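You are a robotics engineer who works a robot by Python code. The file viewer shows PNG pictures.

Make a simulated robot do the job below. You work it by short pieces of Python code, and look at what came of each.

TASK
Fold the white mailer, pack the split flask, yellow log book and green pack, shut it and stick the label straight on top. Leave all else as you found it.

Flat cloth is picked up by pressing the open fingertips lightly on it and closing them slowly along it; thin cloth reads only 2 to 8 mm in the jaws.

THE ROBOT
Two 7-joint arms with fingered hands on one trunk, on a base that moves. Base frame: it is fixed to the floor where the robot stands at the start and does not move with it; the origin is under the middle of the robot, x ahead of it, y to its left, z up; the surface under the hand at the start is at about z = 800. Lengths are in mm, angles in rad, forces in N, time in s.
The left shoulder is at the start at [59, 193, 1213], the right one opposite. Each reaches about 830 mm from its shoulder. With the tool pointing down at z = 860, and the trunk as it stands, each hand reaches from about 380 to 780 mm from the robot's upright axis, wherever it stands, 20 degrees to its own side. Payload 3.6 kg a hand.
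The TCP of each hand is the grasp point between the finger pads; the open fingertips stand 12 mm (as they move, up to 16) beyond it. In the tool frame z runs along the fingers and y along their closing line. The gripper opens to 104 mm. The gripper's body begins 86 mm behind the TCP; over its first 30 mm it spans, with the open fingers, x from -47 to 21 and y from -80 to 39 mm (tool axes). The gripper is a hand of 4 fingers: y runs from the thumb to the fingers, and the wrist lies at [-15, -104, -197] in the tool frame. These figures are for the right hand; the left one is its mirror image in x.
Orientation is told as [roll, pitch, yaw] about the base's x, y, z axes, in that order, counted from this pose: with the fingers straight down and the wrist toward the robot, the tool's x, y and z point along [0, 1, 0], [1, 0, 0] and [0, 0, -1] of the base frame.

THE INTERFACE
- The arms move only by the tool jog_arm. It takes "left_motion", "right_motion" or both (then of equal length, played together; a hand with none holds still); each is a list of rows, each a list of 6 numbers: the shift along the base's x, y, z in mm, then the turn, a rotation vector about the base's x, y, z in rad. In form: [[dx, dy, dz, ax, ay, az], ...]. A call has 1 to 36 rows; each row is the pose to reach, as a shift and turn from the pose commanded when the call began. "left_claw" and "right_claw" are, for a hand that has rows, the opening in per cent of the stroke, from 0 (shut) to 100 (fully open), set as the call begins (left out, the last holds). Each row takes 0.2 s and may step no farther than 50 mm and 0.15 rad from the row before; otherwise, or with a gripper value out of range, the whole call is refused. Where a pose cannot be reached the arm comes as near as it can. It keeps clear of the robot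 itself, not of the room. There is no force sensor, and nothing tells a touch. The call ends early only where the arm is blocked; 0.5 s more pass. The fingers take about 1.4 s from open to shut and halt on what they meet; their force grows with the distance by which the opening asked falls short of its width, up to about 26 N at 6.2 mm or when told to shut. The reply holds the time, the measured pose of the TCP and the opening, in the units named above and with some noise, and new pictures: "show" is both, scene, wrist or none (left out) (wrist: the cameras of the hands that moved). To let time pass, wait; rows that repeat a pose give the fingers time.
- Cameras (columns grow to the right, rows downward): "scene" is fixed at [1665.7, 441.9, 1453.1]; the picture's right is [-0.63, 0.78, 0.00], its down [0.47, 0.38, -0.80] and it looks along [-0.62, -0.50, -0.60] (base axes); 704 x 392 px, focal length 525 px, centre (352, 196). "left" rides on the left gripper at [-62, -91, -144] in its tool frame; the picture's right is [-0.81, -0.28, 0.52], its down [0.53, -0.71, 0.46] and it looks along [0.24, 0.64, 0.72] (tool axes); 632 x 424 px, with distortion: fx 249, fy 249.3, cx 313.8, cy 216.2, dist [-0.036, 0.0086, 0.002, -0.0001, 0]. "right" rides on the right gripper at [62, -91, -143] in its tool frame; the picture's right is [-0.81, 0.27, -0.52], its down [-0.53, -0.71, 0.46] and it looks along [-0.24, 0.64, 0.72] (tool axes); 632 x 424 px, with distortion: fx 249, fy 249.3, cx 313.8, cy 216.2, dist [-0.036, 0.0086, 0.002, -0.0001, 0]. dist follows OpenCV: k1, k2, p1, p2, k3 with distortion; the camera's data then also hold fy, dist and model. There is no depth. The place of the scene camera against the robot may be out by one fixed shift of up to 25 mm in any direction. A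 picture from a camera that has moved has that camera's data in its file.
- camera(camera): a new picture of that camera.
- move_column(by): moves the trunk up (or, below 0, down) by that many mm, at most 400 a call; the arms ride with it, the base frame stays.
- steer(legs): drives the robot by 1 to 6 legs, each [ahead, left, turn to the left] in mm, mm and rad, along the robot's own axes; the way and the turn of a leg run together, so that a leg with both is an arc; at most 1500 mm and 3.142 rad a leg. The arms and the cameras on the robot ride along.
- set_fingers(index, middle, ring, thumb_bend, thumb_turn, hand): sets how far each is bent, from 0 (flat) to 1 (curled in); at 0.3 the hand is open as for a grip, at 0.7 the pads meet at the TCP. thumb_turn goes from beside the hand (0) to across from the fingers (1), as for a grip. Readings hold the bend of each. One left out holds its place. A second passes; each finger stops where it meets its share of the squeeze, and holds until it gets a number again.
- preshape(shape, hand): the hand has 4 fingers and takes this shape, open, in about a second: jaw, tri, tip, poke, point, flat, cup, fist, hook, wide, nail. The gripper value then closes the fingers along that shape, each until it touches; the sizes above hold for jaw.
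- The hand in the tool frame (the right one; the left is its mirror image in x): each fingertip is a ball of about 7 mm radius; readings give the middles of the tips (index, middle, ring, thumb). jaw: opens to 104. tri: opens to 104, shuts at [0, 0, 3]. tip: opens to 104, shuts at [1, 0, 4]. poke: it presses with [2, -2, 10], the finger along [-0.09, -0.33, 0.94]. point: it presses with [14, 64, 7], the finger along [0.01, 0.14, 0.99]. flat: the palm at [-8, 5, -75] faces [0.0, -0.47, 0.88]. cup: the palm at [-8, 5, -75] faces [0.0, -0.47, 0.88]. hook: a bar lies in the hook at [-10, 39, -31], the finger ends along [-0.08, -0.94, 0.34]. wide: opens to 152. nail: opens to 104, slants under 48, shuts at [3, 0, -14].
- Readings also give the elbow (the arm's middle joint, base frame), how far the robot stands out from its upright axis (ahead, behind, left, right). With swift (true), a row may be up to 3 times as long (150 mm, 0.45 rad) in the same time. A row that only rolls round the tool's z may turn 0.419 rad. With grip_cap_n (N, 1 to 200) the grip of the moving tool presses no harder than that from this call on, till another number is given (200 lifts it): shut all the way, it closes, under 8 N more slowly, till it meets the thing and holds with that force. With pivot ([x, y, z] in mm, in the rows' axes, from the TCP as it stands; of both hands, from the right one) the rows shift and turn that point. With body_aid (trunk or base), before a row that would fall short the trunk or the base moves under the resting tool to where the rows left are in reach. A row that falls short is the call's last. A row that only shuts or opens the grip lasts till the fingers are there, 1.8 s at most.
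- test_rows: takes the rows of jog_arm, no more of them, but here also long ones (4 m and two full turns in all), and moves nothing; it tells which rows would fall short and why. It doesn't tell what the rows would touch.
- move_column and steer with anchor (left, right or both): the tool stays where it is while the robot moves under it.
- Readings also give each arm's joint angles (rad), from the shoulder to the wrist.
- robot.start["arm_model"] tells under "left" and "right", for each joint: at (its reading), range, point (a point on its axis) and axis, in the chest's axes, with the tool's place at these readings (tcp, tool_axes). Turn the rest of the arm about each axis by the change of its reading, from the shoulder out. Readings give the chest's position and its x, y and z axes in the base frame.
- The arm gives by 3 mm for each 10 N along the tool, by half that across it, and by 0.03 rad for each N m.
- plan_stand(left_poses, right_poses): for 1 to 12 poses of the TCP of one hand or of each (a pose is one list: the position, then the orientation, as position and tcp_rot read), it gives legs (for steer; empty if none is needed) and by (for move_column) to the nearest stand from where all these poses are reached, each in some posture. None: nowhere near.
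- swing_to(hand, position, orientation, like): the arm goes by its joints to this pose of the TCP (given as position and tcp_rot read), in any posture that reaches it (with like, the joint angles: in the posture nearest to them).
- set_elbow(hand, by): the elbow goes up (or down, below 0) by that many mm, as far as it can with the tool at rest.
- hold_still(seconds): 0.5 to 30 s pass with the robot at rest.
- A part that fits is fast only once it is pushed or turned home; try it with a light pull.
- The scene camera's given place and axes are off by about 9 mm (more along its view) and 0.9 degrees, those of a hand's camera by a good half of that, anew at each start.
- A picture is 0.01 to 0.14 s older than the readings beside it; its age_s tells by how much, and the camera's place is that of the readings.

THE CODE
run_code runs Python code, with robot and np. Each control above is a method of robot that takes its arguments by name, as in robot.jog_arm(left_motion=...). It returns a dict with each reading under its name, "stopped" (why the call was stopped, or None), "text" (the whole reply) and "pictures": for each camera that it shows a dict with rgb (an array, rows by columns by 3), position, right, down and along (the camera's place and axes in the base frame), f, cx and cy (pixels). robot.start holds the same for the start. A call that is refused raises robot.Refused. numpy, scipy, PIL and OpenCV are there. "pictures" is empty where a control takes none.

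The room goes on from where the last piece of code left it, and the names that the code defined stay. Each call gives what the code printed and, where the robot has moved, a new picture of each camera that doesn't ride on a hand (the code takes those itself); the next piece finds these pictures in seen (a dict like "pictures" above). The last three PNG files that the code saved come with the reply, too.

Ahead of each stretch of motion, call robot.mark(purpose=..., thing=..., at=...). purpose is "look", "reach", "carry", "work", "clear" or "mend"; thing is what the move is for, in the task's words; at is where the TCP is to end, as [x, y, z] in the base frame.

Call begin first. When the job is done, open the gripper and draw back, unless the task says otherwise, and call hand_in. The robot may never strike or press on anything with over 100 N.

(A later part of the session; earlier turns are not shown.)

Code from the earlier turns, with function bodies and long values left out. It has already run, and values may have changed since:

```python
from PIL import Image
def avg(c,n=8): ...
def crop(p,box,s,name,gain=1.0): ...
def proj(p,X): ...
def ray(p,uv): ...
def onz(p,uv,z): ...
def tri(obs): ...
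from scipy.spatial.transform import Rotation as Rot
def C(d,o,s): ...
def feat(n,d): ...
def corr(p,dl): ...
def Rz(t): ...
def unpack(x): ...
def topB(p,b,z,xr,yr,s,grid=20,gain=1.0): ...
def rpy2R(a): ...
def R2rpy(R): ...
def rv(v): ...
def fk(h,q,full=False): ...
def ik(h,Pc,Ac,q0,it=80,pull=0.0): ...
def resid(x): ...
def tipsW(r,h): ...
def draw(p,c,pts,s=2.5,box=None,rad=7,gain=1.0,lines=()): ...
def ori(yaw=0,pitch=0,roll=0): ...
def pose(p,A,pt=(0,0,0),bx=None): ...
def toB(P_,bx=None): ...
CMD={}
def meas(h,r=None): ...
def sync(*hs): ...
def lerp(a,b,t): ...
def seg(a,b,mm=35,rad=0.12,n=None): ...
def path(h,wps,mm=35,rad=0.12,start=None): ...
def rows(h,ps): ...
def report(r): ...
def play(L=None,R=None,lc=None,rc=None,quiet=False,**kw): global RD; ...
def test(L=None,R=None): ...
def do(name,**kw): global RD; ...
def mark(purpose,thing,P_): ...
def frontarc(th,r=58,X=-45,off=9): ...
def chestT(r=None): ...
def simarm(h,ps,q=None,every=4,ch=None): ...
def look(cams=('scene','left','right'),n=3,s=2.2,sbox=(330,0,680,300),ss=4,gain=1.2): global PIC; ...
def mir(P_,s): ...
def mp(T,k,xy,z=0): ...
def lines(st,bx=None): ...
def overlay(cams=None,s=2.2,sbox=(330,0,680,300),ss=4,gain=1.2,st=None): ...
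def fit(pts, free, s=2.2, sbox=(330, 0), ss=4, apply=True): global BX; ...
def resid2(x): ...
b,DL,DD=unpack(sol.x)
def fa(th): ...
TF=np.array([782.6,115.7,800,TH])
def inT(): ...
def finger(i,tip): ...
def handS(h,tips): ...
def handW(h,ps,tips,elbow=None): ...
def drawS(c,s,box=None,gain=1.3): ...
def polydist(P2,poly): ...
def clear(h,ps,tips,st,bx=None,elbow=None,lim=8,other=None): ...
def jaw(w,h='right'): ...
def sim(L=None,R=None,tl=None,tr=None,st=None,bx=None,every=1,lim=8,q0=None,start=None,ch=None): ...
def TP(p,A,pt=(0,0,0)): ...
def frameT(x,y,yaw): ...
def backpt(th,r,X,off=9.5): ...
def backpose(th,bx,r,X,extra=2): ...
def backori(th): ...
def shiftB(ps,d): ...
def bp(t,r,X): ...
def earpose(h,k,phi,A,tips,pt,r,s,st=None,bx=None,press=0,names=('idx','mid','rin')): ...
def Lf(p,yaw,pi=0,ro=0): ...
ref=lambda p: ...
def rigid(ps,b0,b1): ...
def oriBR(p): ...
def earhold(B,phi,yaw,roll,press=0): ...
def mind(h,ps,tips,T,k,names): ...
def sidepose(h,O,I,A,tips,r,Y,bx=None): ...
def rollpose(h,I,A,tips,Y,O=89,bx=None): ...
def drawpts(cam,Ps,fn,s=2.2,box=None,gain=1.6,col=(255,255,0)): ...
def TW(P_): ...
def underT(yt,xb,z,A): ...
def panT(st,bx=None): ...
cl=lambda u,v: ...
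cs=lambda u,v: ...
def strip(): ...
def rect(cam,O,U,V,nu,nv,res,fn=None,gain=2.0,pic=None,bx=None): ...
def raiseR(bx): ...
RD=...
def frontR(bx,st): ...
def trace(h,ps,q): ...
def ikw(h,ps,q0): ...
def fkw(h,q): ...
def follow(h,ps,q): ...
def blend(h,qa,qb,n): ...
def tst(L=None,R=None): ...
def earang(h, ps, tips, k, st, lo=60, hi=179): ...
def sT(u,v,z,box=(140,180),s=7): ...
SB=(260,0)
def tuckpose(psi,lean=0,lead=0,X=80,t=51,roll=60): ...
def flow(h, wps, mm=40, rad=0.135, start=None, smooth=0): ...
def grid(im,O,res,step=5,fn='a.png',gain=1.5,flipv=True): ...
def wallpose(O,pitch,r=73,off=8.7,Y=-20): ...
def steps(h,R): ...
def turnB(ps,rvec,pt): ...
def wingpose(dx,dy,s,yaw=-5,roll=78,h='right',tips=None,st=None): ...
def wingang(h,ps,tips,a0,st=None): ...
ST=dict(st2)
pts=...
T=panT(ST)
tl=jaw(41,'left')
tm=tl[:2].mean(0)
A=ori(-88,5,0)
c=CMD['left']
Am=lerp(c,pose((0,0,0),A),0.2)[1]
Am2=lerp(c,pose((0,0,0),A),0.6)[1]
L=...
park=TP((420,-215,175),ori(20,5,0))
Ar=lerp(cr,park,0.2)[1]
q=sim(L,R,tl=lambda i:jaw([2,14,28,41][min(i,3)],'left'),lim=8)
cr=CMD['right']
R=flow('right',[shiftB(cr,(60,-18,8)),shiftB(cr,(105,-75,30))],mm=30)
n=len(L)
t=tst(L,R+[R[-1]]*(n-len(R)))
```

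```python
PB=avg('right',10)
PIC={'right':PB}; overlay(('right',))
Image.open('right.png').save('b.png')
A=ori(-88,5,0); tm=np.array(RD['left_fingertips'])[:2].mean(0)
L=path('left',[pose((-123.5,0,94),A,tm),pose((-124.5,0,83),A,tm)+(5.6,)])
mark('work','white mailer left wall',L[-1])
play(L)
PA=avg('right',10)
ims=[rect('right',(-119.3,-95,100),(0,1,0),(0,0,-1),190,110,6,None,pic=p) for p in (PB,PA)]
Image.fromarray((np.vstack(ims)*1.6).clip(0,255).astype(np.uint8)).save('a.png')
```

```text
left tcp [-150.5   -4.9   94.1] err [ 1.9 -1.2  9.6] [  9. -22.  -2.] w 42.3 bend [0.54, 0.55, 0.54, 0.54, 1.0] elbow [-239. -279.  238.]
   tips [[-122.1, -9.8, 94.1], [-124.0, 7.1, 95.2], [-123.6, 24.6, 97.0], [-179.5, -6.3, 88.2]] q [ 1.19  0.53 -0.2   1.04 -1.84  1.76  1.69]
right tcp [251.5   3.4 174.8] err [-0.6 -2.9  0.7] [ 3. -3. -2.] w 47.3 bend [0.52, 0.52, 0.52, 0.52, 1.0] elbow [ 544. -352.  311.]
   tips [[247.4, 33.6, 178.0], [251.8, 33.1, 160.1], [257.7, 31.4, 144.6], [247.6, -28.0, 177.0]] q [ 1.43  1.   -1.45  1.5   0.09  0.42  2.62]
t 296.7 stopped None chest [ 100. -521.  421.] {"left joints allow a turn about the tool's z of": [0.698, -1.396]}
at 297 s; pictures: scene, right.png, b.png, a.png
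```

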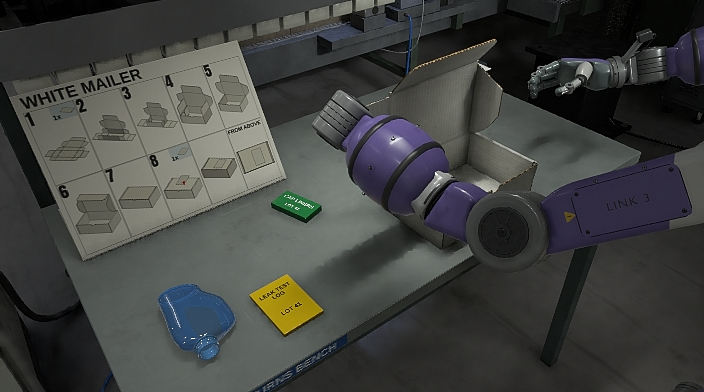

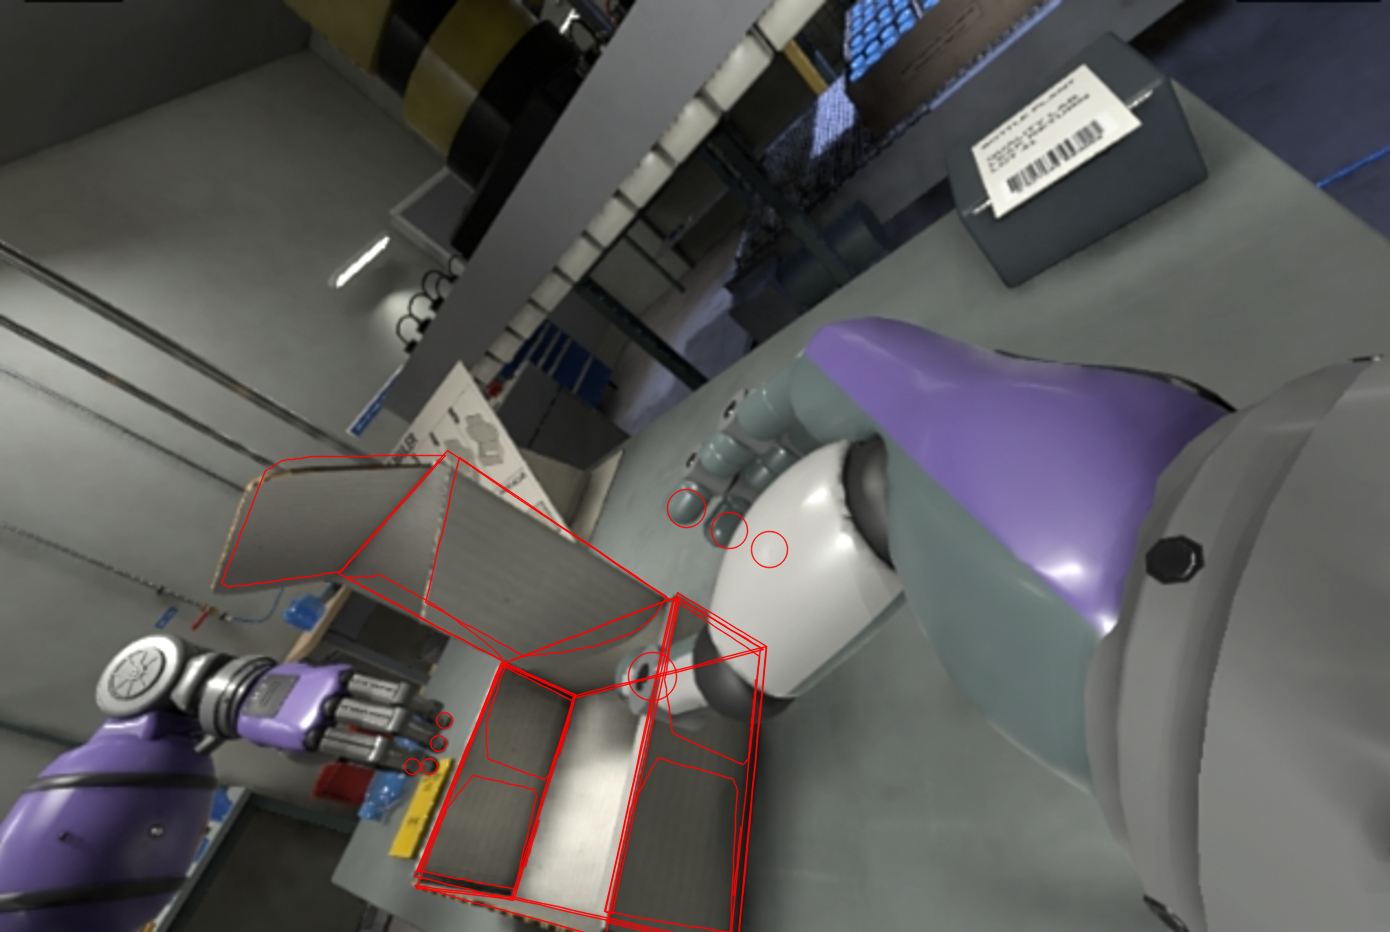

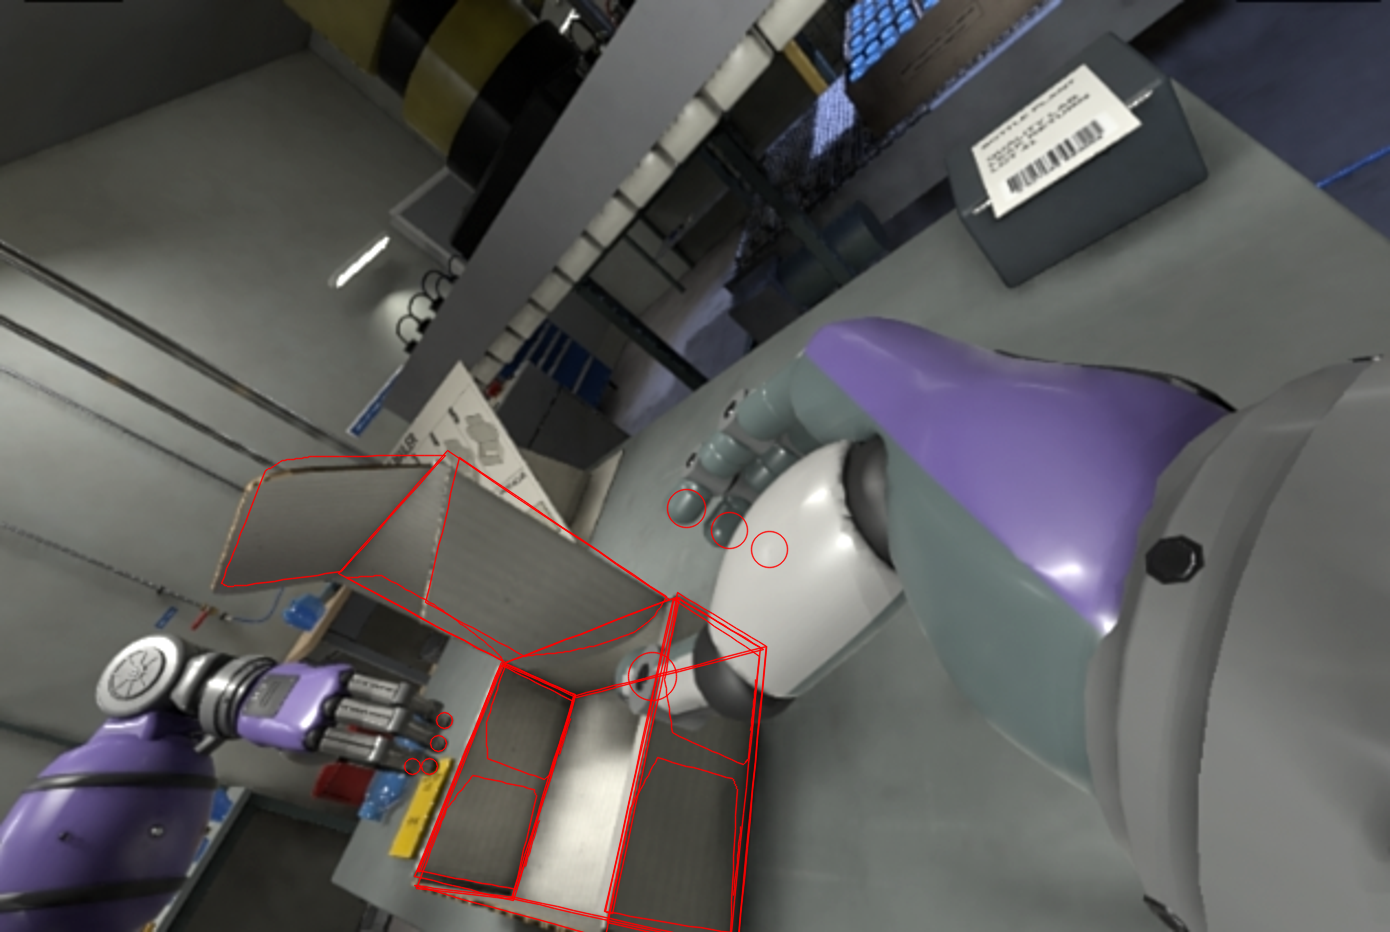

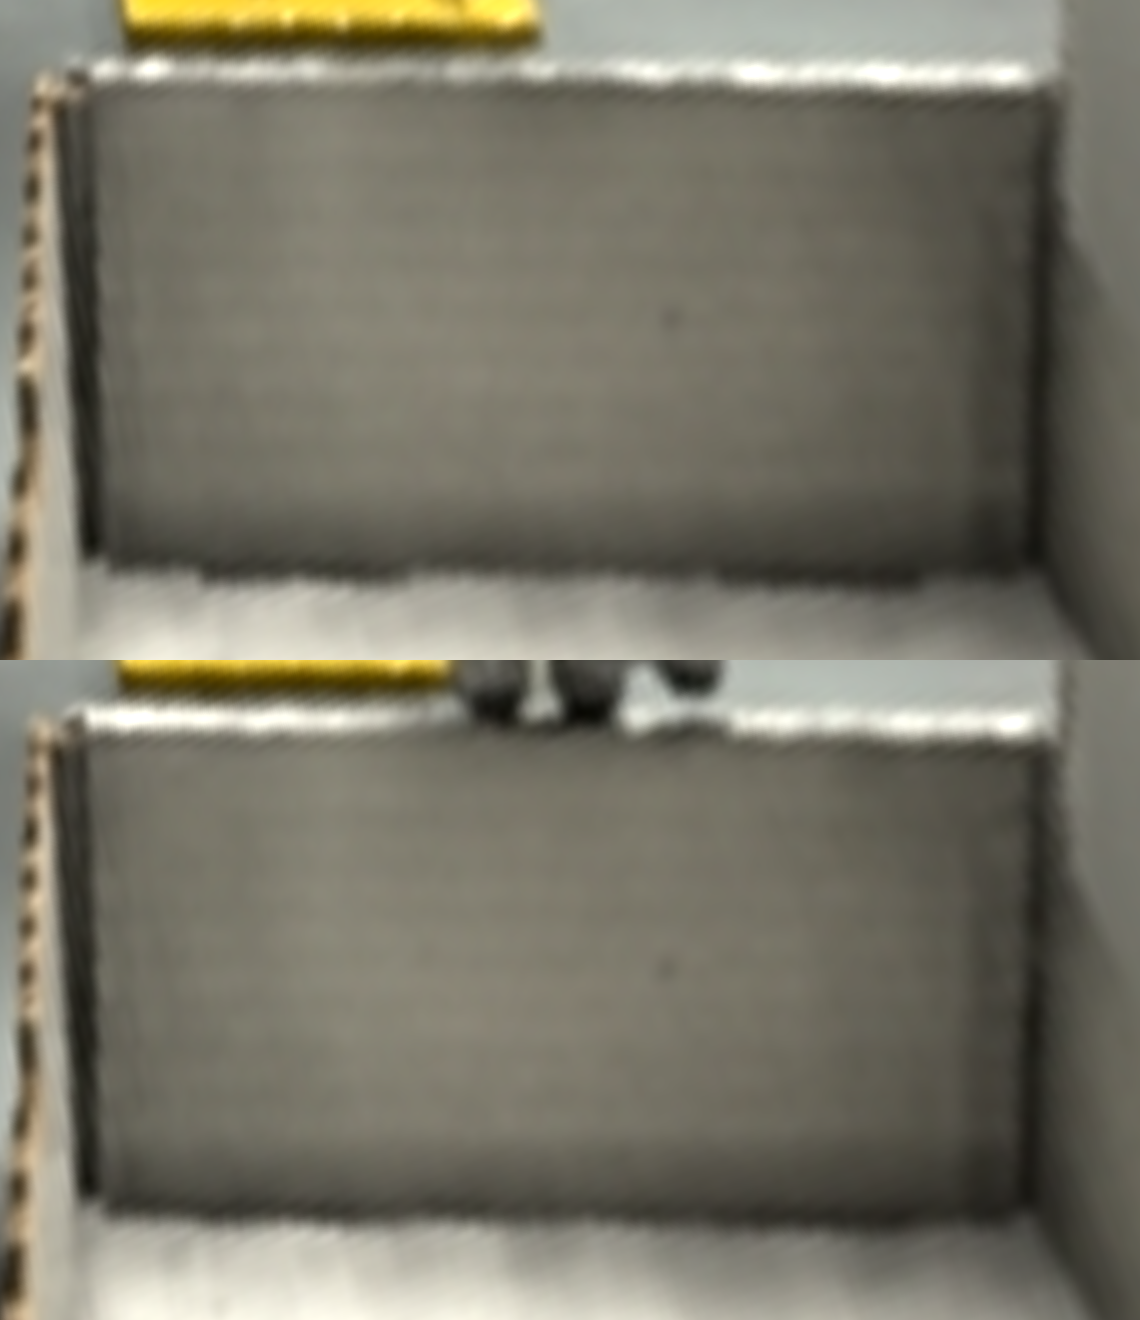

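```python
LAB1=PA
c0,A0=chestT()
def chestAt(x,y,dz=0,dyaw=0):
    b=np.r_[RD['robot x, y, heading'][:2],0.]; bt=TW((x,y,0)); bt[2]=0; D=Rz(np.radians(dyaw))
    c,A=chestT(); return D@(c-b)+bt+[0,0,dz],D@A
def solve(h,ps,q,ch):
    c,A=ch; return ik(h,A.T@(ps[0]-c),A.T@ps[1],q,it=200)
def tilt(yaw,t,pitch=0): return rv([np.radians(t),0,0])@ori(yaw,pitch,0)
PS={'flask':TP((-666,36,17),tilt(-90,12)),'flask up':TP((-640,20,125),tilt(-90,12)),'over':pose((-48,-2,125),tilt(-90,12)),'in':pose((-48,-2,19),tilt(-90,12)),
'book':TP((-538,-5,10),ori(-87.5)),'book over':pose((58,0,115),ori(0)),'book in':pose((58,0,12),ori(0)),'pack':TP((-389,199,10),ori(17.5)),'pack in':pose((55,0,18),ori(0))}
qnom=np.array([0.9,0.4,0.1,1.4,1.0,-1.4,-1.2])
for stand in ((-270,-470),(-240,-450),(-300,-480)):
    ch=chestAt(*stand); q=qnom.copy(); print(stand); prev=None
    for k,ps in PS.items():
        for p in (path('left',[ps],start=prev) if prev else [ps]): q,e=solve('left',p,q,ch)
        prev=ps; print('  ',k,q.round(2),round(e))
```

```text
(-270, -470)
   flask [ 0.97  0.66  0.02  0.98  1.22 -1.68 -1.94] 0
   flask up [ 0.93  0.72  0.11  1.38  1.31 -1.87 -1.6 ] 0
   over [ 1.04 -0.05 -0.56  1.67  0.69 -1.6  -0.78] 0
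   in [ 0.9  -0.02 -0.61  1.5   0.65 -1.34 -0.94] 0
   book [ 0.81  0.6  -0.14  1.4   1.26 -1.66 -1.42] 0
   book over [ 1.19 -0.37 -0.99  1.3  -0.1  -1.69  1.05] 0
   book in [ 1.08 -0.35 -1.07  1.09 -0.16 -1.43  1.15] 0
   pack [ 1.24  0.17 -0.73  1.03  0.12 -1.19  0.89] 0
   pack in [ 1.09 -0.34 -1.06  1.12 -0.15 -1.45  1.14] 0
(-240, -450)
   flask [ 0.93  0.71  0.06  0.95  1.24 -1.71 -2.  ] 0
   flask up [ 0.88  0.77  0.16  1.36  1.36 -1.89 -1.65] 0
   over [ 0.97  0.02 -0.54  1.81  0.72 -1.65 -0.76] 0
   in [ 0.83  0.06 -0.58  1.64  0.67 -1.39 -0.93] 0
   book [ 0.74  0.66 -0.1   1.43  1.32 -1.67 -1.46] 0
   book over [ 0.99 -0.37 -0.87  1.5  -0.31 -1.75  0.86] 0
   book in [ 0.88 -0.31 -0.92  1.32 -0.34 -1.48  0.98] 0
   pack [ 1.08  0.17 -0.49  1.2   0.   -1.24  0.73] 0
   pack in [ 0.88 -0.3  -0.92  1.35 -0.34 -1.5   0.97] 0
(-300, -480)
   flask [ 0.96  0.62  0.    1.05  1.2  -1.66 -1.87] 0
   flask up [ 0.95  0.67  0.07  1.42  1.29 -1.85 -1.54] 0
   over [ 1.08 -0.12 -0.59  1.55  0.65 -1.56 -0.78] 0
   in [ 0.96 -0.09 -0.63  1.38  0.63 -1.3  -0.93] 0
   book [ 0.84  0.54 -0.18  1.41  1.22 -1.65 -1.37] 0
   book over [ 1.48 -0.37 -1.29  1.1   0.3  -1.58  1.32] 0
   book in [ 1.44 -0.37 -1.57  0.91  0.39 -1.3   1.49] 5
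   pack [ 1.54  0.21 -1.42  0.9   0.57 -1.05  1.24] 0
   pack in [ 1.46 -0.37 -1.57  0.91  0.41 -1.32  1.49] 2
at 297 s; pictures: none, as the robot has not moved
```

```python
def camclear(h,ps,q,ch):
    c,A=ch; el=A@fk(h,q,True)[2][3]+c; Pw,R_,N=handW(h,ps,jaw(90,h),el)
    a=[i for i,n in enumerate(N) if n=='cam']; b=[i for i,n in enumerate(N) if n=='fore']
    return round((np.linalg.norm(Pw[a][:,None]-Pw[b][None],axis=-1)-R_[a][:,None]-R_[b][None]).min()),el
print('now',camclear('left',CMD['left'],np.array(RD['left_joint angles']),chestT())[0])
ch=chestAt(-240,-450)
for yaw,t,q0 in ((-90,12,qnom),(-90,22,qnom),(-90,22,np.array([1.6,0.8,1.0,1.2,0.3,-1.4,-1.9])),(90,18,np.array([0.9,0.6,0.1,1.4,-0.8,-1.2,1.2]))):
    P2={'pre':TP((-666,36,90),tilt(yaw,t)),'flask':TP((-666,36,17),tilt(yaw,t)),'up':TP((-600,10,115),tilt(yaw,t)),'over':pose((-46,-2,118),tilt(yaw,t)),'mid':pose((-46,-2,70),tilt(yaw,t)),'in':pose((-46,-2,19),tilt(yaw,t))}
    q=q0.copy(); prev=None; print(yaw,t)
    for k,ps in P2.items():
        for p in (path('left',[ps],start=prev) if prev else [ps]): q,e=solve('left',p,q,ch)
        prev=ps; cc,el=camclear('left',ps,q,ch); print('  ',k,q.round(2),round(e),'cam',cc,'elbow',toB(el,TF).round(0),clear('left',ps,jaw(104 if k=='in' else 90,'left'),ST,None,el,14) if k in('over','mid','in') else '')
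```

```text
now -36
-90 12
   pre [ 0.96  0.77  0.09  1.13  1.3  -1.83 -1.83] 0 cam -18 elbow [-651. -249.  237.] 
   flask [ 0.93  0.72  0.05  0.95  1.25 -1.71 -2.  ] 0 cam -3 elbow [-637. -247.  223.] 
   up [ 0.78  0.72  0.17  1.53  1.36 -1.85 -1.55] 0 cam -36 elbow [-642. -279.  208.] 
   over [ 0.96  0.02 -0.55  1.8   0.71 -1.63 -0.78] 0 cam -16 elbow [-423. -206.  158.] {}
   mid [ 0.89  0.04 -0.57  1.73  0.69 -1.52 -0.85] 0 cam -13 elbow [-429. -225.  145.] {'Il': 'th4:14o'}
   in [ 0.83  0.05 -0.59  1.64  0.67 -1.39 -0.93] 0 cam -8 elbow [-432. -242.  136.] {'base': 'th6:3i', 'EBl': 'th6:8i', 'EFl': 'th5:8i', 'Ol': 'th6:11i', 'Il': 'th6:6o', 'table': 'th6:6'}
-90 22
   pre [ 0.79  0.77  0.22  1.28  1.35 -1.73 -1.9 ] 0 cam -11 elbow [-652. -281.  218.] 
   flask [ 0.77  0.71  0.19  1.12  1.3  -1.61 -2.07] 0 cam 4 elbow [-638. -281.  203.] 
   up [ 0.64  0.71  0.28  1.66  1.38 -1.74 -1.64] 0 cam -27 elbow [-641. -310.  193.] 
   over [ 0.87  0.02 -0.56  1.92  0.56 -1.56 -0.85] 0 cam -15 elbow [-423. -231.  142.] {}
   mid [ 0.79  0.05 -0.58  1.85  0.54 -1.43 -0.92] 0 cam -10 elbow [-431. -252.  131.] {'Il': 'th4:13o'}
   in [ 0.73  0.07 -0.6   1.75  0.53 -1.29 -0.99] 0 cam -2 elbow [-436. -270.  123.] {'base': 'idx6:3i', 'EBl': 'th6:8i', 'EFl': 'th5:9i', 'Ol': 'th6:11i', 'Il': 'th6:6o', 'table': 'idx6:6'}
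-90 22
   pre [ 0.89  0.56  0.48  1.28  1.02 -1.95 -1.99] 0 cam -9 elbow [-608. -248.  195.] 
   flask [ 0.84  0.53  0.46  1.12  0.98 -1.8  -2.15] 0 cam 4 elbow [-600. -256.  184.] 
   up [ 0.74  0.49  0.46  1.66  1.14 -1.97 -1.72] 0 cam -27 elbow [-591. -278.  167.] 
   over [ 0.76 -0.18 -0.39  1.92  0.4  -1.68 -1.07] 0 cam -30 elbow [-364. -261.  135.] {}
   mid [ 0.69 -0.15 -0.4   1.85  0.4  -1.54 -1.14] 0 cam -22 elbow [-374. -282.  124.] {'Il': 'th4:13o'}
   in [ 0.63 -0.13 -0.4   1.75  0.4  -1.39 -1.21] 0 cam -13 elbow [-381. -299.  117.] {'base': 'idx6:3i', 'EBl': 'th6:8i', 'EFl': 'th5:9i', 'Ol': 'th6:11i', 'Il': 'th6:6o', 'table': 'idx6:6'}
90 18
   pre [ 0.7   0.15  0.31  1.89 -0.47 -1.69  1.17] 0 cam 69 elbow [-486. -276.  125.] 
   flask [ 0.61  0.11  0.32  1.75 -0.47 -1.48  1.28] 0 cam 77 elbow [-476. -302.  115.] 
   up [ 0.66  0.04  0.19  2.1  -0.6  -1.85  1.16] 0 cam 64 elbow [-451. -287.  117.] 
   over [ 0.74 -0.37 -0.75  1.61 -0.87 -1.98  2.03] 60 cam 63 elbow [-300. -280.  150.] {'T': 'cam:14i'}
   mid [ 0.77 -0.37 -0.75  1.45 -0.78 -1.98  2.16] 41 cam 61 elbow [-300. -272.  154.] {'EFl': 'mid4:8i', 'Ol': 'mid4:12i', 'Il': 'mid4:7o'}
   in [ 0.85 -0.37 -0.8   1.22 -0.62 -1.98  2.34] 20 cam 58 elbow [-299. -252.  164.] {'base': 'ring6:1i', 'EBl': 'idx6:9i', 'EFl': 'mid4:3i', 'Ol': 'mid4:6i', 'Il': 'mid4:1o', 'table': 'ring6:3'}
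at 297 s; pictures: none, as the robot has not moved
```

```python
for yaw,t,q0 in ((-90,12,np.array([1.7,1.2,-1.2,1.1,1.9,-1.2,-1.5])),(-90,12,np.array([1.4,1.0,-0.7,1.1,1.6,-1.4,-1.6]))):
    P2={'pre':TP((-666,36,90),tilt(yaw,t)),'flask':TP((-666,36,17),tilt(yaw,t)),'up':TP((-600,10,70),tilt(yaw,t)),'way':TP((-400,0,112),tilt(yaw,t)),'over':pose((-46,-2,118),tilt(yaw,t)),'in':pose((-46,-2,19),tilt(yaw,t)),
    'out':pose((-46,-2,110),tilt(yaw,t)),'book':TP((-538,-5,10),ori(-87.5)),'book over':pose((58,0,115),ori(0)),'book in':pose((58,0,12),ori(0)),'pack':TP((-389,199,10),ori(17.5))}
    q=q0.copy(); prev=None; print(yaw,t)
    for k,ps in P2.items():
        for p in (path('left',[ps],start=prev) if prev else [ps]): q,e=solve('left',p,q,ch)
        prev=ps; cc,el=camclear('left',ps,q,ch); print('  ',k,q.round(2),round(e),'cam',cc,'elbow',toB(el,TF).round(0))
print(robot.start['stands out'])
```

```text
-90 12
   pre [ 1.45  1.21 -1.22  1.13  2.17 -1.29 -1.92] 0 cam 4 elbow [-714. -266.  352.]
   flask [ 1.34  1.1  -1.24  0.95  2.2  -1.23 -2.07] 0 cam 15 elbow [-696. -249.  319.]
   up [ 1.37  1.29 -1.25  1.47  2.13 -1.06 -1.75] 0 cam 10 elbow [-724. -291.  354.]
   way [ 1.52  1.11 -1.34  1.95  1.68 -0.89 -0.95] 0 cam 17 elbow [-698. -239.  344.]
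   over [ 1.62  0.46 -1.43  1.8   1.21 -0.94 -0.29] 0 cam 35 elbow [-544. -115.  311.]
   in [ 1.46  0.42 -1.51  1.64  1.11 -0.77 -0.39] 0 cam 39 elbow [-532. -131.  265.]
   out [ 1.6   0.46 -1.44  1.79  1.2  -0.93 -0.3 ] 0 cam 35 elbow [-543. -116.  307.]
   book [ 1.33  1.12 -1.32  1.43  2.04 -1.05 -1.52] 0 cam 4 elbow [-699. -255.  320.]
   book over [ 1.47 -0.14 -1.37  1.5   0.37 -1.73  1.43] 0 cam 71 elbow [-360. -121.  267.]
   book in [ 1.34 -0.14 -1.49  1.32  0.26 -1.5   1.49] 0 cam 78 elbow [-359. -145.  229.]
   pack [ 1.44  0.44 -1.29  1.2   0.49 -1.12  1.22] 0 cam 81 elbow [-539. -134.  265.]
-90 12
   pre [ 1.12  1.11 -0.63  1.13  1.88 -1.46 -1.84] 0 cam -6 elbow [-703. -271.  309.]
   flask [ 1.07  1.   -0.66  0.95  1.85 -1.39 -1.99] 0 cam 6 elbow [-684. -258.  280.]
   up [ 0.92  1.18 -0.62  1.47  1.9  -1.24 -1.66] 0 cam -2 elbow [-714. -303.  307.]
   way [ 1.08  0.98 -0.77  1.95  1.51 -1.15 -0.94] 0 cam 1 elbow [-680. -254.  276.]
   over [ 1.3   0.36 -1.03  1.8   1.04 -1.24 -0.45] 0 cam 17 elbow [-516. -147.  233.]
   in [ 1.16  0.34 -1.1   1.64  0.96 -1.04 -0.59] 0 cam 21 elbow [-512. -175.  198.]
   out [ 1.28  0.36 -1.03  1.79  1.03 -1.23 -0.46] 0 cam 17 elbow [-516. -149.  229.]
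   book [ 0.98  1.02 -0.77  1.43  1.78 -1.25 -1.45] 0 cam -9 elbow [-686. -274.  271.]
   book over [ 1.21 -0.23 -1.09  1.5   0.02 -1.79  1.14] 0 cam 65 elbow [-335. -168.  212.]
   book in [ 1.09 -0.2  -1.19  1.32 -0.05 -1.53  1.23] 0 cam 74 elbow [-344. -193.  184.]
   pack [ 1.22  0.33 -0.85  1.2   0.25 -1.21  0.97] 0 cam 76 elbow [-512. -158.  217.]
[588.0, 260.0, 391.0, 464.0]
at 297 s; pictures: none, as the robot has not moved
```

```python
S=corr(avg('scene',6),DL['scene'])
print('card foot',toB(onz(S,(286,178.5),800),TF).round(0),toB(onz(S,(84,260),800),TF).round(0))
DRV=TW((-240,-450,0))-np.r_[RD['robot x, y, heading'][:2],800]; print(DRV,toB(np.r_[RD['robot x, y, heading'][:2],800],TF))
pre=TP((-666,30,125),tilt(-90,12)); pre_now=(pre[0]-DRV,pre[1])
c=CMD['left']; Lup=flow('left',[shiftB(c,(0,0,26))+(26,),shiftB(c,(-45,-25,62)),shiftB(c,(-110,-60,70))],mm=42)
qa,e=follow('left',Lup,np.array(RD['left_joint angles'])); qb,e2=ikw('left',pre_now,np.array([1.45,1.21,-1.22,1.13,2.17,-1.29,-1.92])); print(qa.round(2),qb.round(2),e,e2,toB(Lup[-1][0],TF),toB(pre_now[0],TF))
for p in blend('left',qa,qb,10): print(toB(p[0],TF).round(0),clear('left',p,jaw(41,'left'),ST,None,None,60))
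park=TP((425,-215,150),ori(15,5,0))
qr=np.array(RD['right_joint angles']); qp,e=ikw('right',park,np.array([0.7,0.6,-0.3,1.9,0.3,-1.5,0.3])); print(qr,qp.round(2),e)
for p in blend('right',qr,qp,8): print(toB(p[0],TF).round(0),clear('right',p,jaw(47),ST,None,None,60))
def rpy(A): 
    M=A@rpy2R([0,0,0]).T; return Rot.from_matrix(M).as_euler('xyz')
print(np.abs(rpy2R(rpy(park[1]))-park[1]).max())
```

```text
card foot [-351.  305.    0.] [-771.  309.    0.]
[ 202.46 -144.92    0.  ] [  -8.18 -540.83    0.  ]
[ 1.14  0.77 -0.06  1.15 -1.7   1.96  1.68] [ 1.5   1.27 -1.21  1.21  2.16 -1.33 -1.85] 0.01870972380682608 0.023509621471951896 [-383.19  -52.4   154.51] [-434.18  -60.83  125.  ]
[-333.   20.  213.] {}
[-310.   76.  298.] {'T': 'idx6:39o'}
[-332.  120.  377.] {}
[-392.  154.  419.] {}
[-467.  177.  407.] {}
[-527.  177.  345.] {}
[-553.  148.  258.] {}
[-539.   91.  177.] {}
[-493.   17.  128.] {}
[-434.  -61.  125.] {}
[ 1.43  1.   -1.45  1.5   0.09  0.42  2.62] [-0.27  0.79  0.95  2.17  1.35 -1.25 -0.34] 0.08515719232584
[131.  56. 191.] {}
[157.  71. 195.] {}
[200.  69. 185.] {}
[251.  46. 167.] {}
[302.   2. 148.] {}
[350. -60. 136.] {}
[ 392. -135.  136.] {}
[ 425. -215.  150.] {}
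2.480654570646834e-16
at 297 s; pictures: none, as the robot has not moved
```

```python
def ikp(h,ps,qpref,ch=None,q0=None,n=25):
    c,A=ch or chestT(); q=np.array(qpref if q0 is None else q0,float)
    for i in range(n): q,e=ik(h,A.T@(ps[0]-c),A.T@ps[1],q+0.3*(np.array(qpref)-q)*np.array([1,1,1,.3,.5,.3,.5]))
    return q,e
c=CMD['left']; drv=TP((-345,-125,185),tilt(-62,18))
Lup=flow('left',[shiftB(c,(0,0,26))+(26,),(shiftB(c,(-22,-35,66))[0],lerp(c,drv,0.3)[1]),drv],mm=40)
t=tst(Lup); print(len(Lup),t); q=sim(Lup,lim=15); print(q['left'].round(2),camclear('left',drv,q['left'],chestT())[0])
if t.startswith('every'):
    mark('clear','white mailer left wall',drv)
    play(Lup)
    PC=avg('right',10)
    ims=[rect('right',(-119.3,-95,100),(0,1,0),(0,0,-1),190,110,5,None,pic=p) for p in (PB,PA,PC)]
    Image.fromarray((np.vstack(ims)*1.6).clip(0,255).astype(np.uint8)).save('a.png')
    look(('left',),n=6)
park=TP((425,-205,200),ori(25,5,0)); qp,e=ikp('right',park,[0.7,0.6,-0.2,1.9,0.3,-1.5,0.3]); print(qp.round(2),e)
```

```text
6 every row is in reach
0  L q4=1.1 q6=1.8 {Ol: idx6:14i, Il: idx6:14i}
1  L q4=1.3 q6=1.8 {}
2  L q4=1.5 q6=1.7 {}
3  L q4=1.7 q6=1.7 {}
4  L q4=1.9 q6=1.6 {}
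5  L q4=2.1 q6=1.6 {}
[ 0.42  0.74  0.52  2.06 -1.71  1.61  2.17] -29
left tcp [-226.7 -137.   184.9] err [-0.2  0.4 -0.1] [ 3.  3. -0.] w 39.8 bend [0.54, 0.54, 0.54, 0.54, 1.0] elbow [-320. -468.  199.]
   tips [[-199.6, -129.3, 182.0], [-207.0, -115.1, 188.5], [-214.2, -100.8, 196.5], [-252.9, -148.9, 178.0]] q [ 0.38  0.78  0.51  2.07 -1.69  1.56  2.18]
right tcp [252.1   6.1 173.9] err [-0.1 -0.2 -0.2] [ 1. -3. -2.] w 47.3 bend [0.52, 0.52, 0.52, 0.52, 1.0] elbow [ 544. -352.  311.]
   tips [[247.9, 36.2, 177.1], [252.3, 35.7, 159.2], [258.2, 34.1, 143.6], [248.1, -25.3, 176.1]] q [ 1.43  1.01 -1.45  1.5   0.09  0.42  2.62]
t 298.5 stopped None chest [  98. -520.  422.] {"left joints allow a turn about the tool's z of": [4.189, -1.222]}
[ 0.36  0.63  0.94  2.09  1.27 -1.89 -0.53] 0.002354880174359908
at 299 s; pictures: scene, a.png, left.png
```

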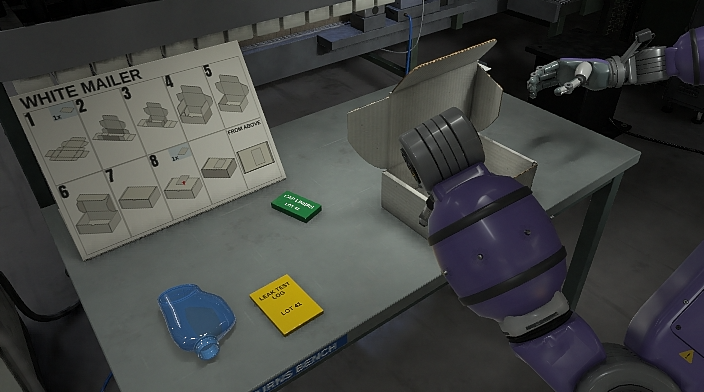

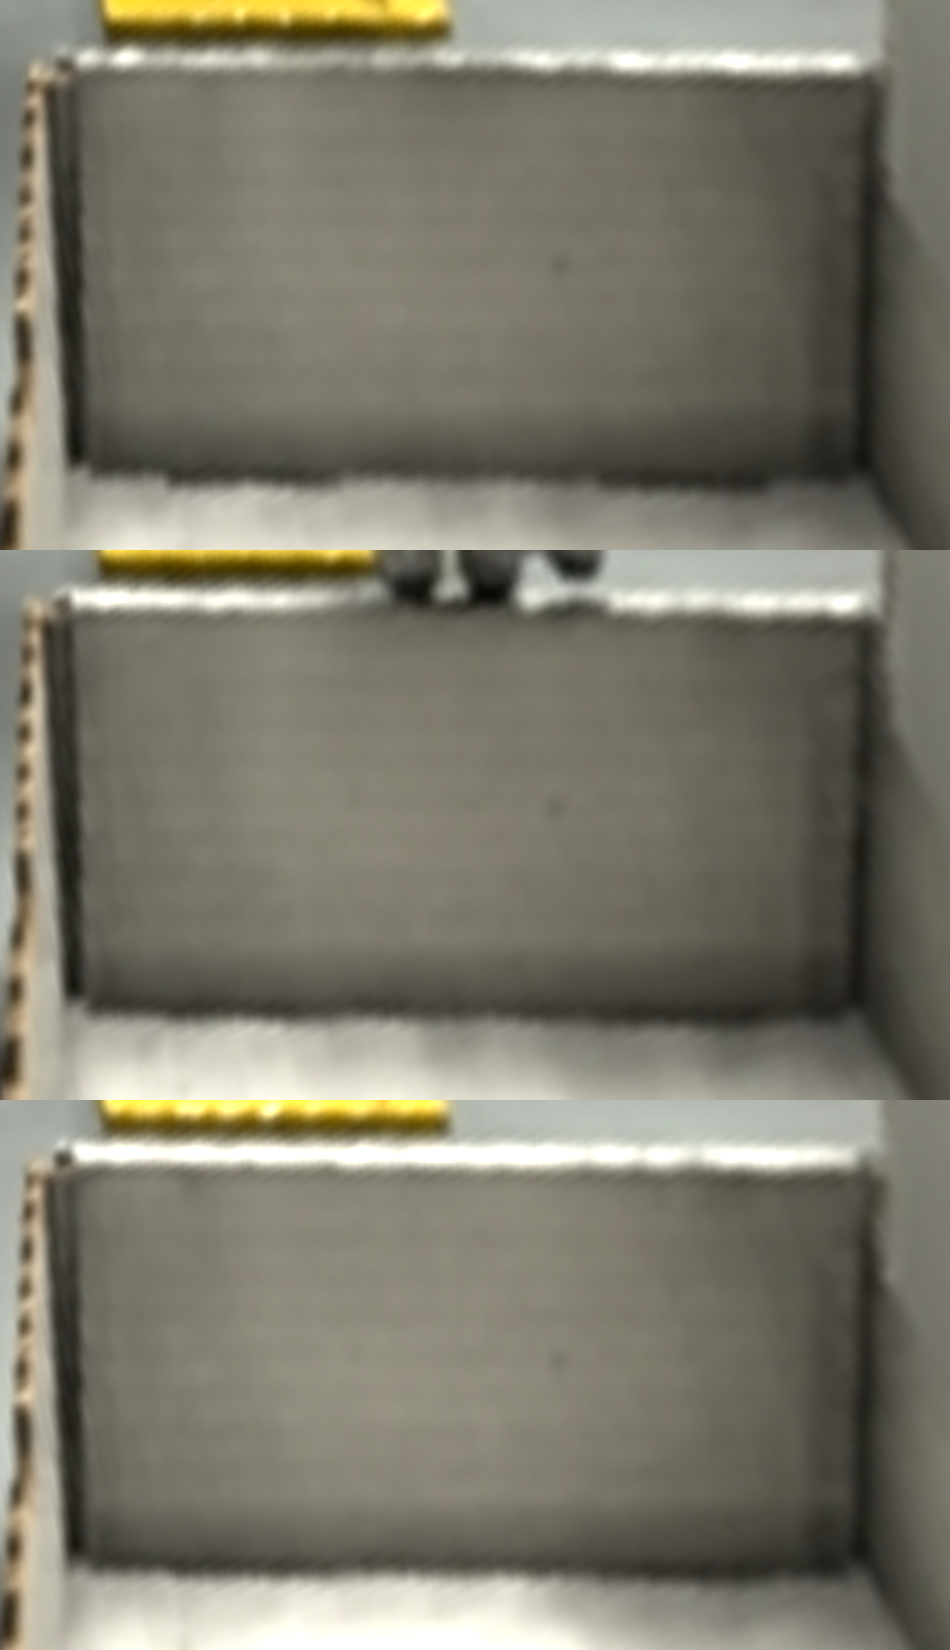

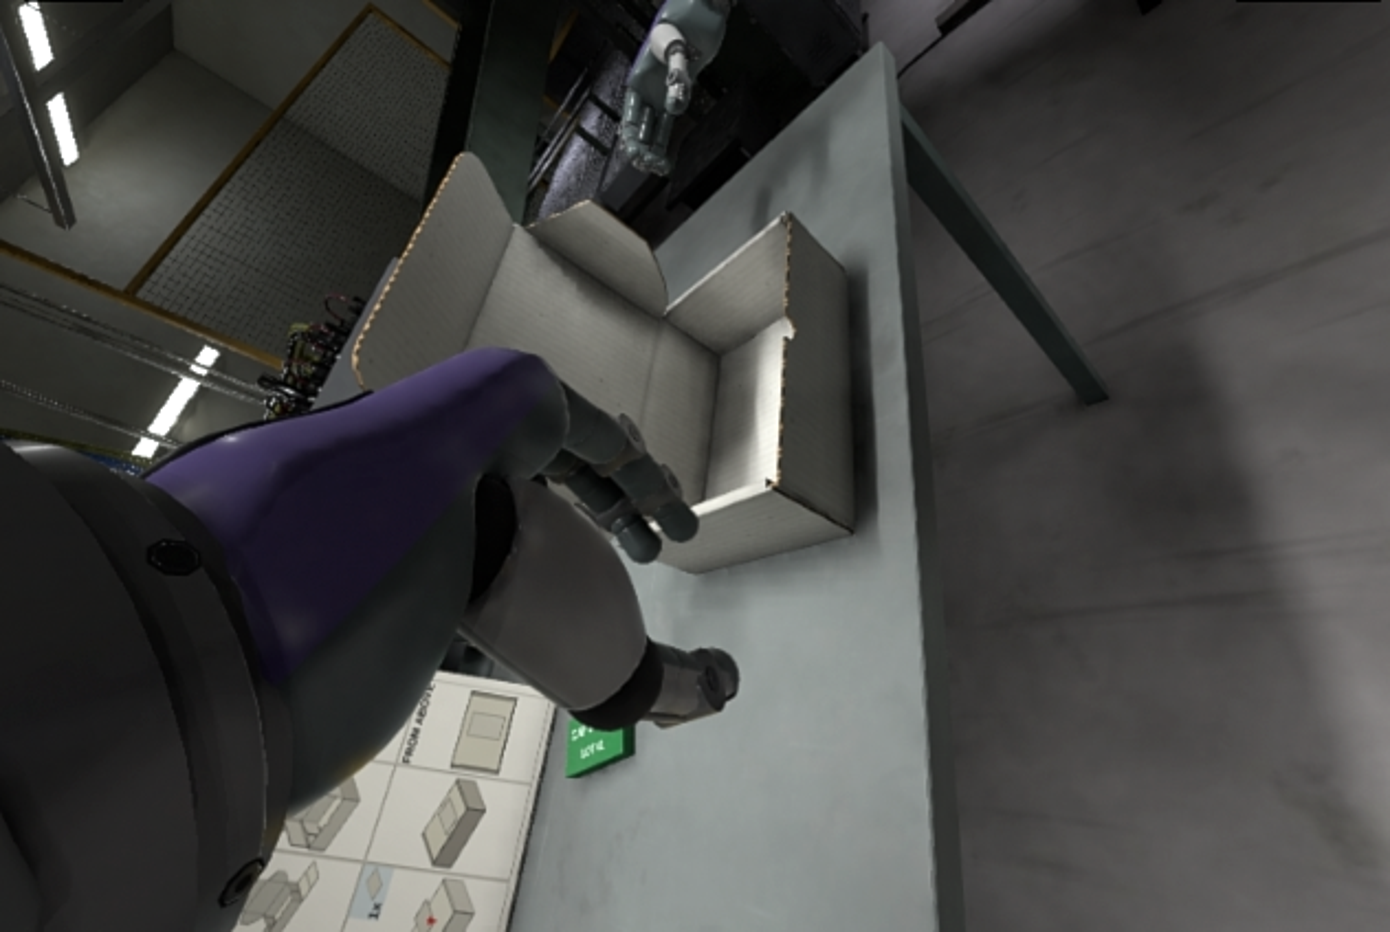

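```python
park=TP((420,-185,150),ori(22,18,0)); qp,e=ikp('right',park,[0.5,0.7,0.0,2.0,0.8,-1.4,0.2]); print(qp.round(2),e)
for p in blend('right',np.array(RD['right_joint angles']),qp,6): print(toB(p[0],TF).round(0),clear('right',p,jaw(47),ST,None,None,60))
mark('clear','white mailer right lid wing',park)
try:
    do('swing_to',hand='right',position=park[0].tolist(),orientation=rpy(park[1]).tolist(),like=qp.tolist()); sync('right'); print(RD['text'][:300])
except robot.Refused as e: print('refused',e)
```

```text
[ 0.04  0.57  0.91  2.05  1.41 -1.37 -0.68] 0.10910531147003598
[127.  79. 215.] {}
[167. 100. 224.] {}
[231.  84. 206.] {}
[299.  26. 176.] {}
[365. -68. 154.] {}
[ 420. -185.  150.] {}
left tcp [-226.6 -137.3  184.8] err [-0.1  0.1 -0.2] [ 4.  2. -0.] w 39.8 bend [0.54, 0.54, 0.54, 0.54, 1.0] elbow [-320. -468.  199.]
   tips [[-199.5, -129.6, 182.0], [-207.0, -115.4, 188.5], [-214.2, -101.1, 196.4], [-252.8, -149.2, 177.8]] q [ 0.39  0.78  0.51  2.07 -1.69  1.56  2.18]
right tcp [ 536.6 -220.5  149.8] err [ 284.5 -226.8  -24.3] [  550. -1323.   161.] w 47.3 bend [0.52, 0.52, 0.52, 0.52, 1.0] elbow [ 477. -597.  175.]
   tips [[520.3, -195.1, 155.0], [537.2, -188.0, 156.5], [553.0, -183.3, 159.4], [546.7, -247.8, 137.3]] q [ 0.02  0.58  0.92  2.05  1.43 -1.35 -0.67]
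t 302.6 stopped None chest [  98. -521.  422.] {}
time: 302.6
left_position: [1147.8, 152.1, 984.8]
left_tcp_rot: [0.284, -0.145, -2.922]
left_gripper_width: 39.8
left_shape: jaw
left_bend: [0.54, 0.54, 0.54, 0.54, 1.0]
left_fingertips: [[-6.2, 27.1, 5.3], [11.0, 27.3, 3.5], [28.6, 28.0, 0.4], [-0.5, -29.5, 2.7]]
left_joint angles: [0.386, 0.777, 0
at 303 s; pictures: scene
```

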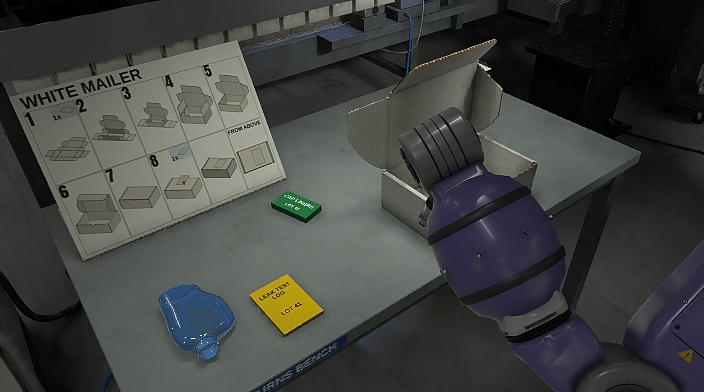

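```python
pre=TP((-666,30,120),tilt(-90,12))
mark('reach','split flask',pre)
r0=np.array(RD['robot x, y, heading'])
do('steer',legs=[[91,232,0]]); sync('left','right'); print(RD['text'][:200]); print(toB(np.r_[RD['robot x, y, heading'][:2],800],TF),RD['robot x, y, heading'],RD['stands out'])
look(n=4,sbox=(260,0,610,320)); overlay(('right','left'),sbox=(260,0,610,320))
qb,e=ikp('left',pre,[1.45,1.2,-1.22,1.13,2.17,-1.29,-1.92]); print(qb.round(2),e,toB(CMD['left'][0],TF))
for p in blend('left',np.array(RD['left_joint angles']),qb,8): print(toB(p[0],TF).round(0),clear('left',p,jaw(41,'left'),ST,None,None,60))
```

```text
left tcp [-458.1  -38.2  184.4] err [-231.6   99.2   -0.6] [2. 5. 3.] w 39.8 bend [0.54, 0.54, 0.54, 0.54, 1.0] elbow [-553. -367.  198.]
   tips [[-431.0, -30.4, 181.5], [-438.5, -16.3, 188.0], [-445.7, -1.9, 195.9], [-484.3, -50.2, 177.5]] q [ 0.39  0.78  0.51  2.07 -1.69  1.56  2.18]
right tcp [ 305.1 -117.4  150.6] err [-231.5  103.1    0.8] [-1. -0.  3.] w 47.3 bend [0.52, 0.52, 0.52, 0.52, 1.0] elbow [ 250. -492.  179.]
   tips [[288.6, -92.1, 155.8], [305.6, -85.0, 157.2], [321.4, -80.2, 160.1], [315.3, -144.8, 138.2]] q [ 0.02  0.58  0.91  2.05  1.42 -1.35 -0.67]
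t 305.7 stopped None chest [-132. -419.  422.] {}
time: 305.7
left_position: [1352.5, 5.5, 984.4]
left_tcp_rot: [0.283, -0.142, -2.919]
left_gripper_width: 39.8
left_shape: jaw
left_bend: [0.54, 0.54, 0.54, 0.54, 1.0]
left_fingertips: [[-6.2, 27.1, 5
[-240.14 -446.76    0.  ] [1125.0, 489.9, -1.816] [462.0, 260.0, 522.0, 563.0]
[ 1.48  1.27 -1.2   1.23  2.16 -1.31 -1.85] 0.12495770928968081 [-579.52  -32.97  184.4 ]
[-490.   24.  271.] {}
[-467.   75.  365.] {}
[-511.  146.  410.] {}
[-586.  213.  373.] {'card': 'th6:59'}
[-653.  233.  275.] {'card': 'mid6:17'}
[-690.  190.  174.] {'card': 'ring4:46'}
[-691.  109.  116.] {}
[-666.   30.  120.] {}
at 306 s; pictures: scene, scene.png, right.png, left.png
```

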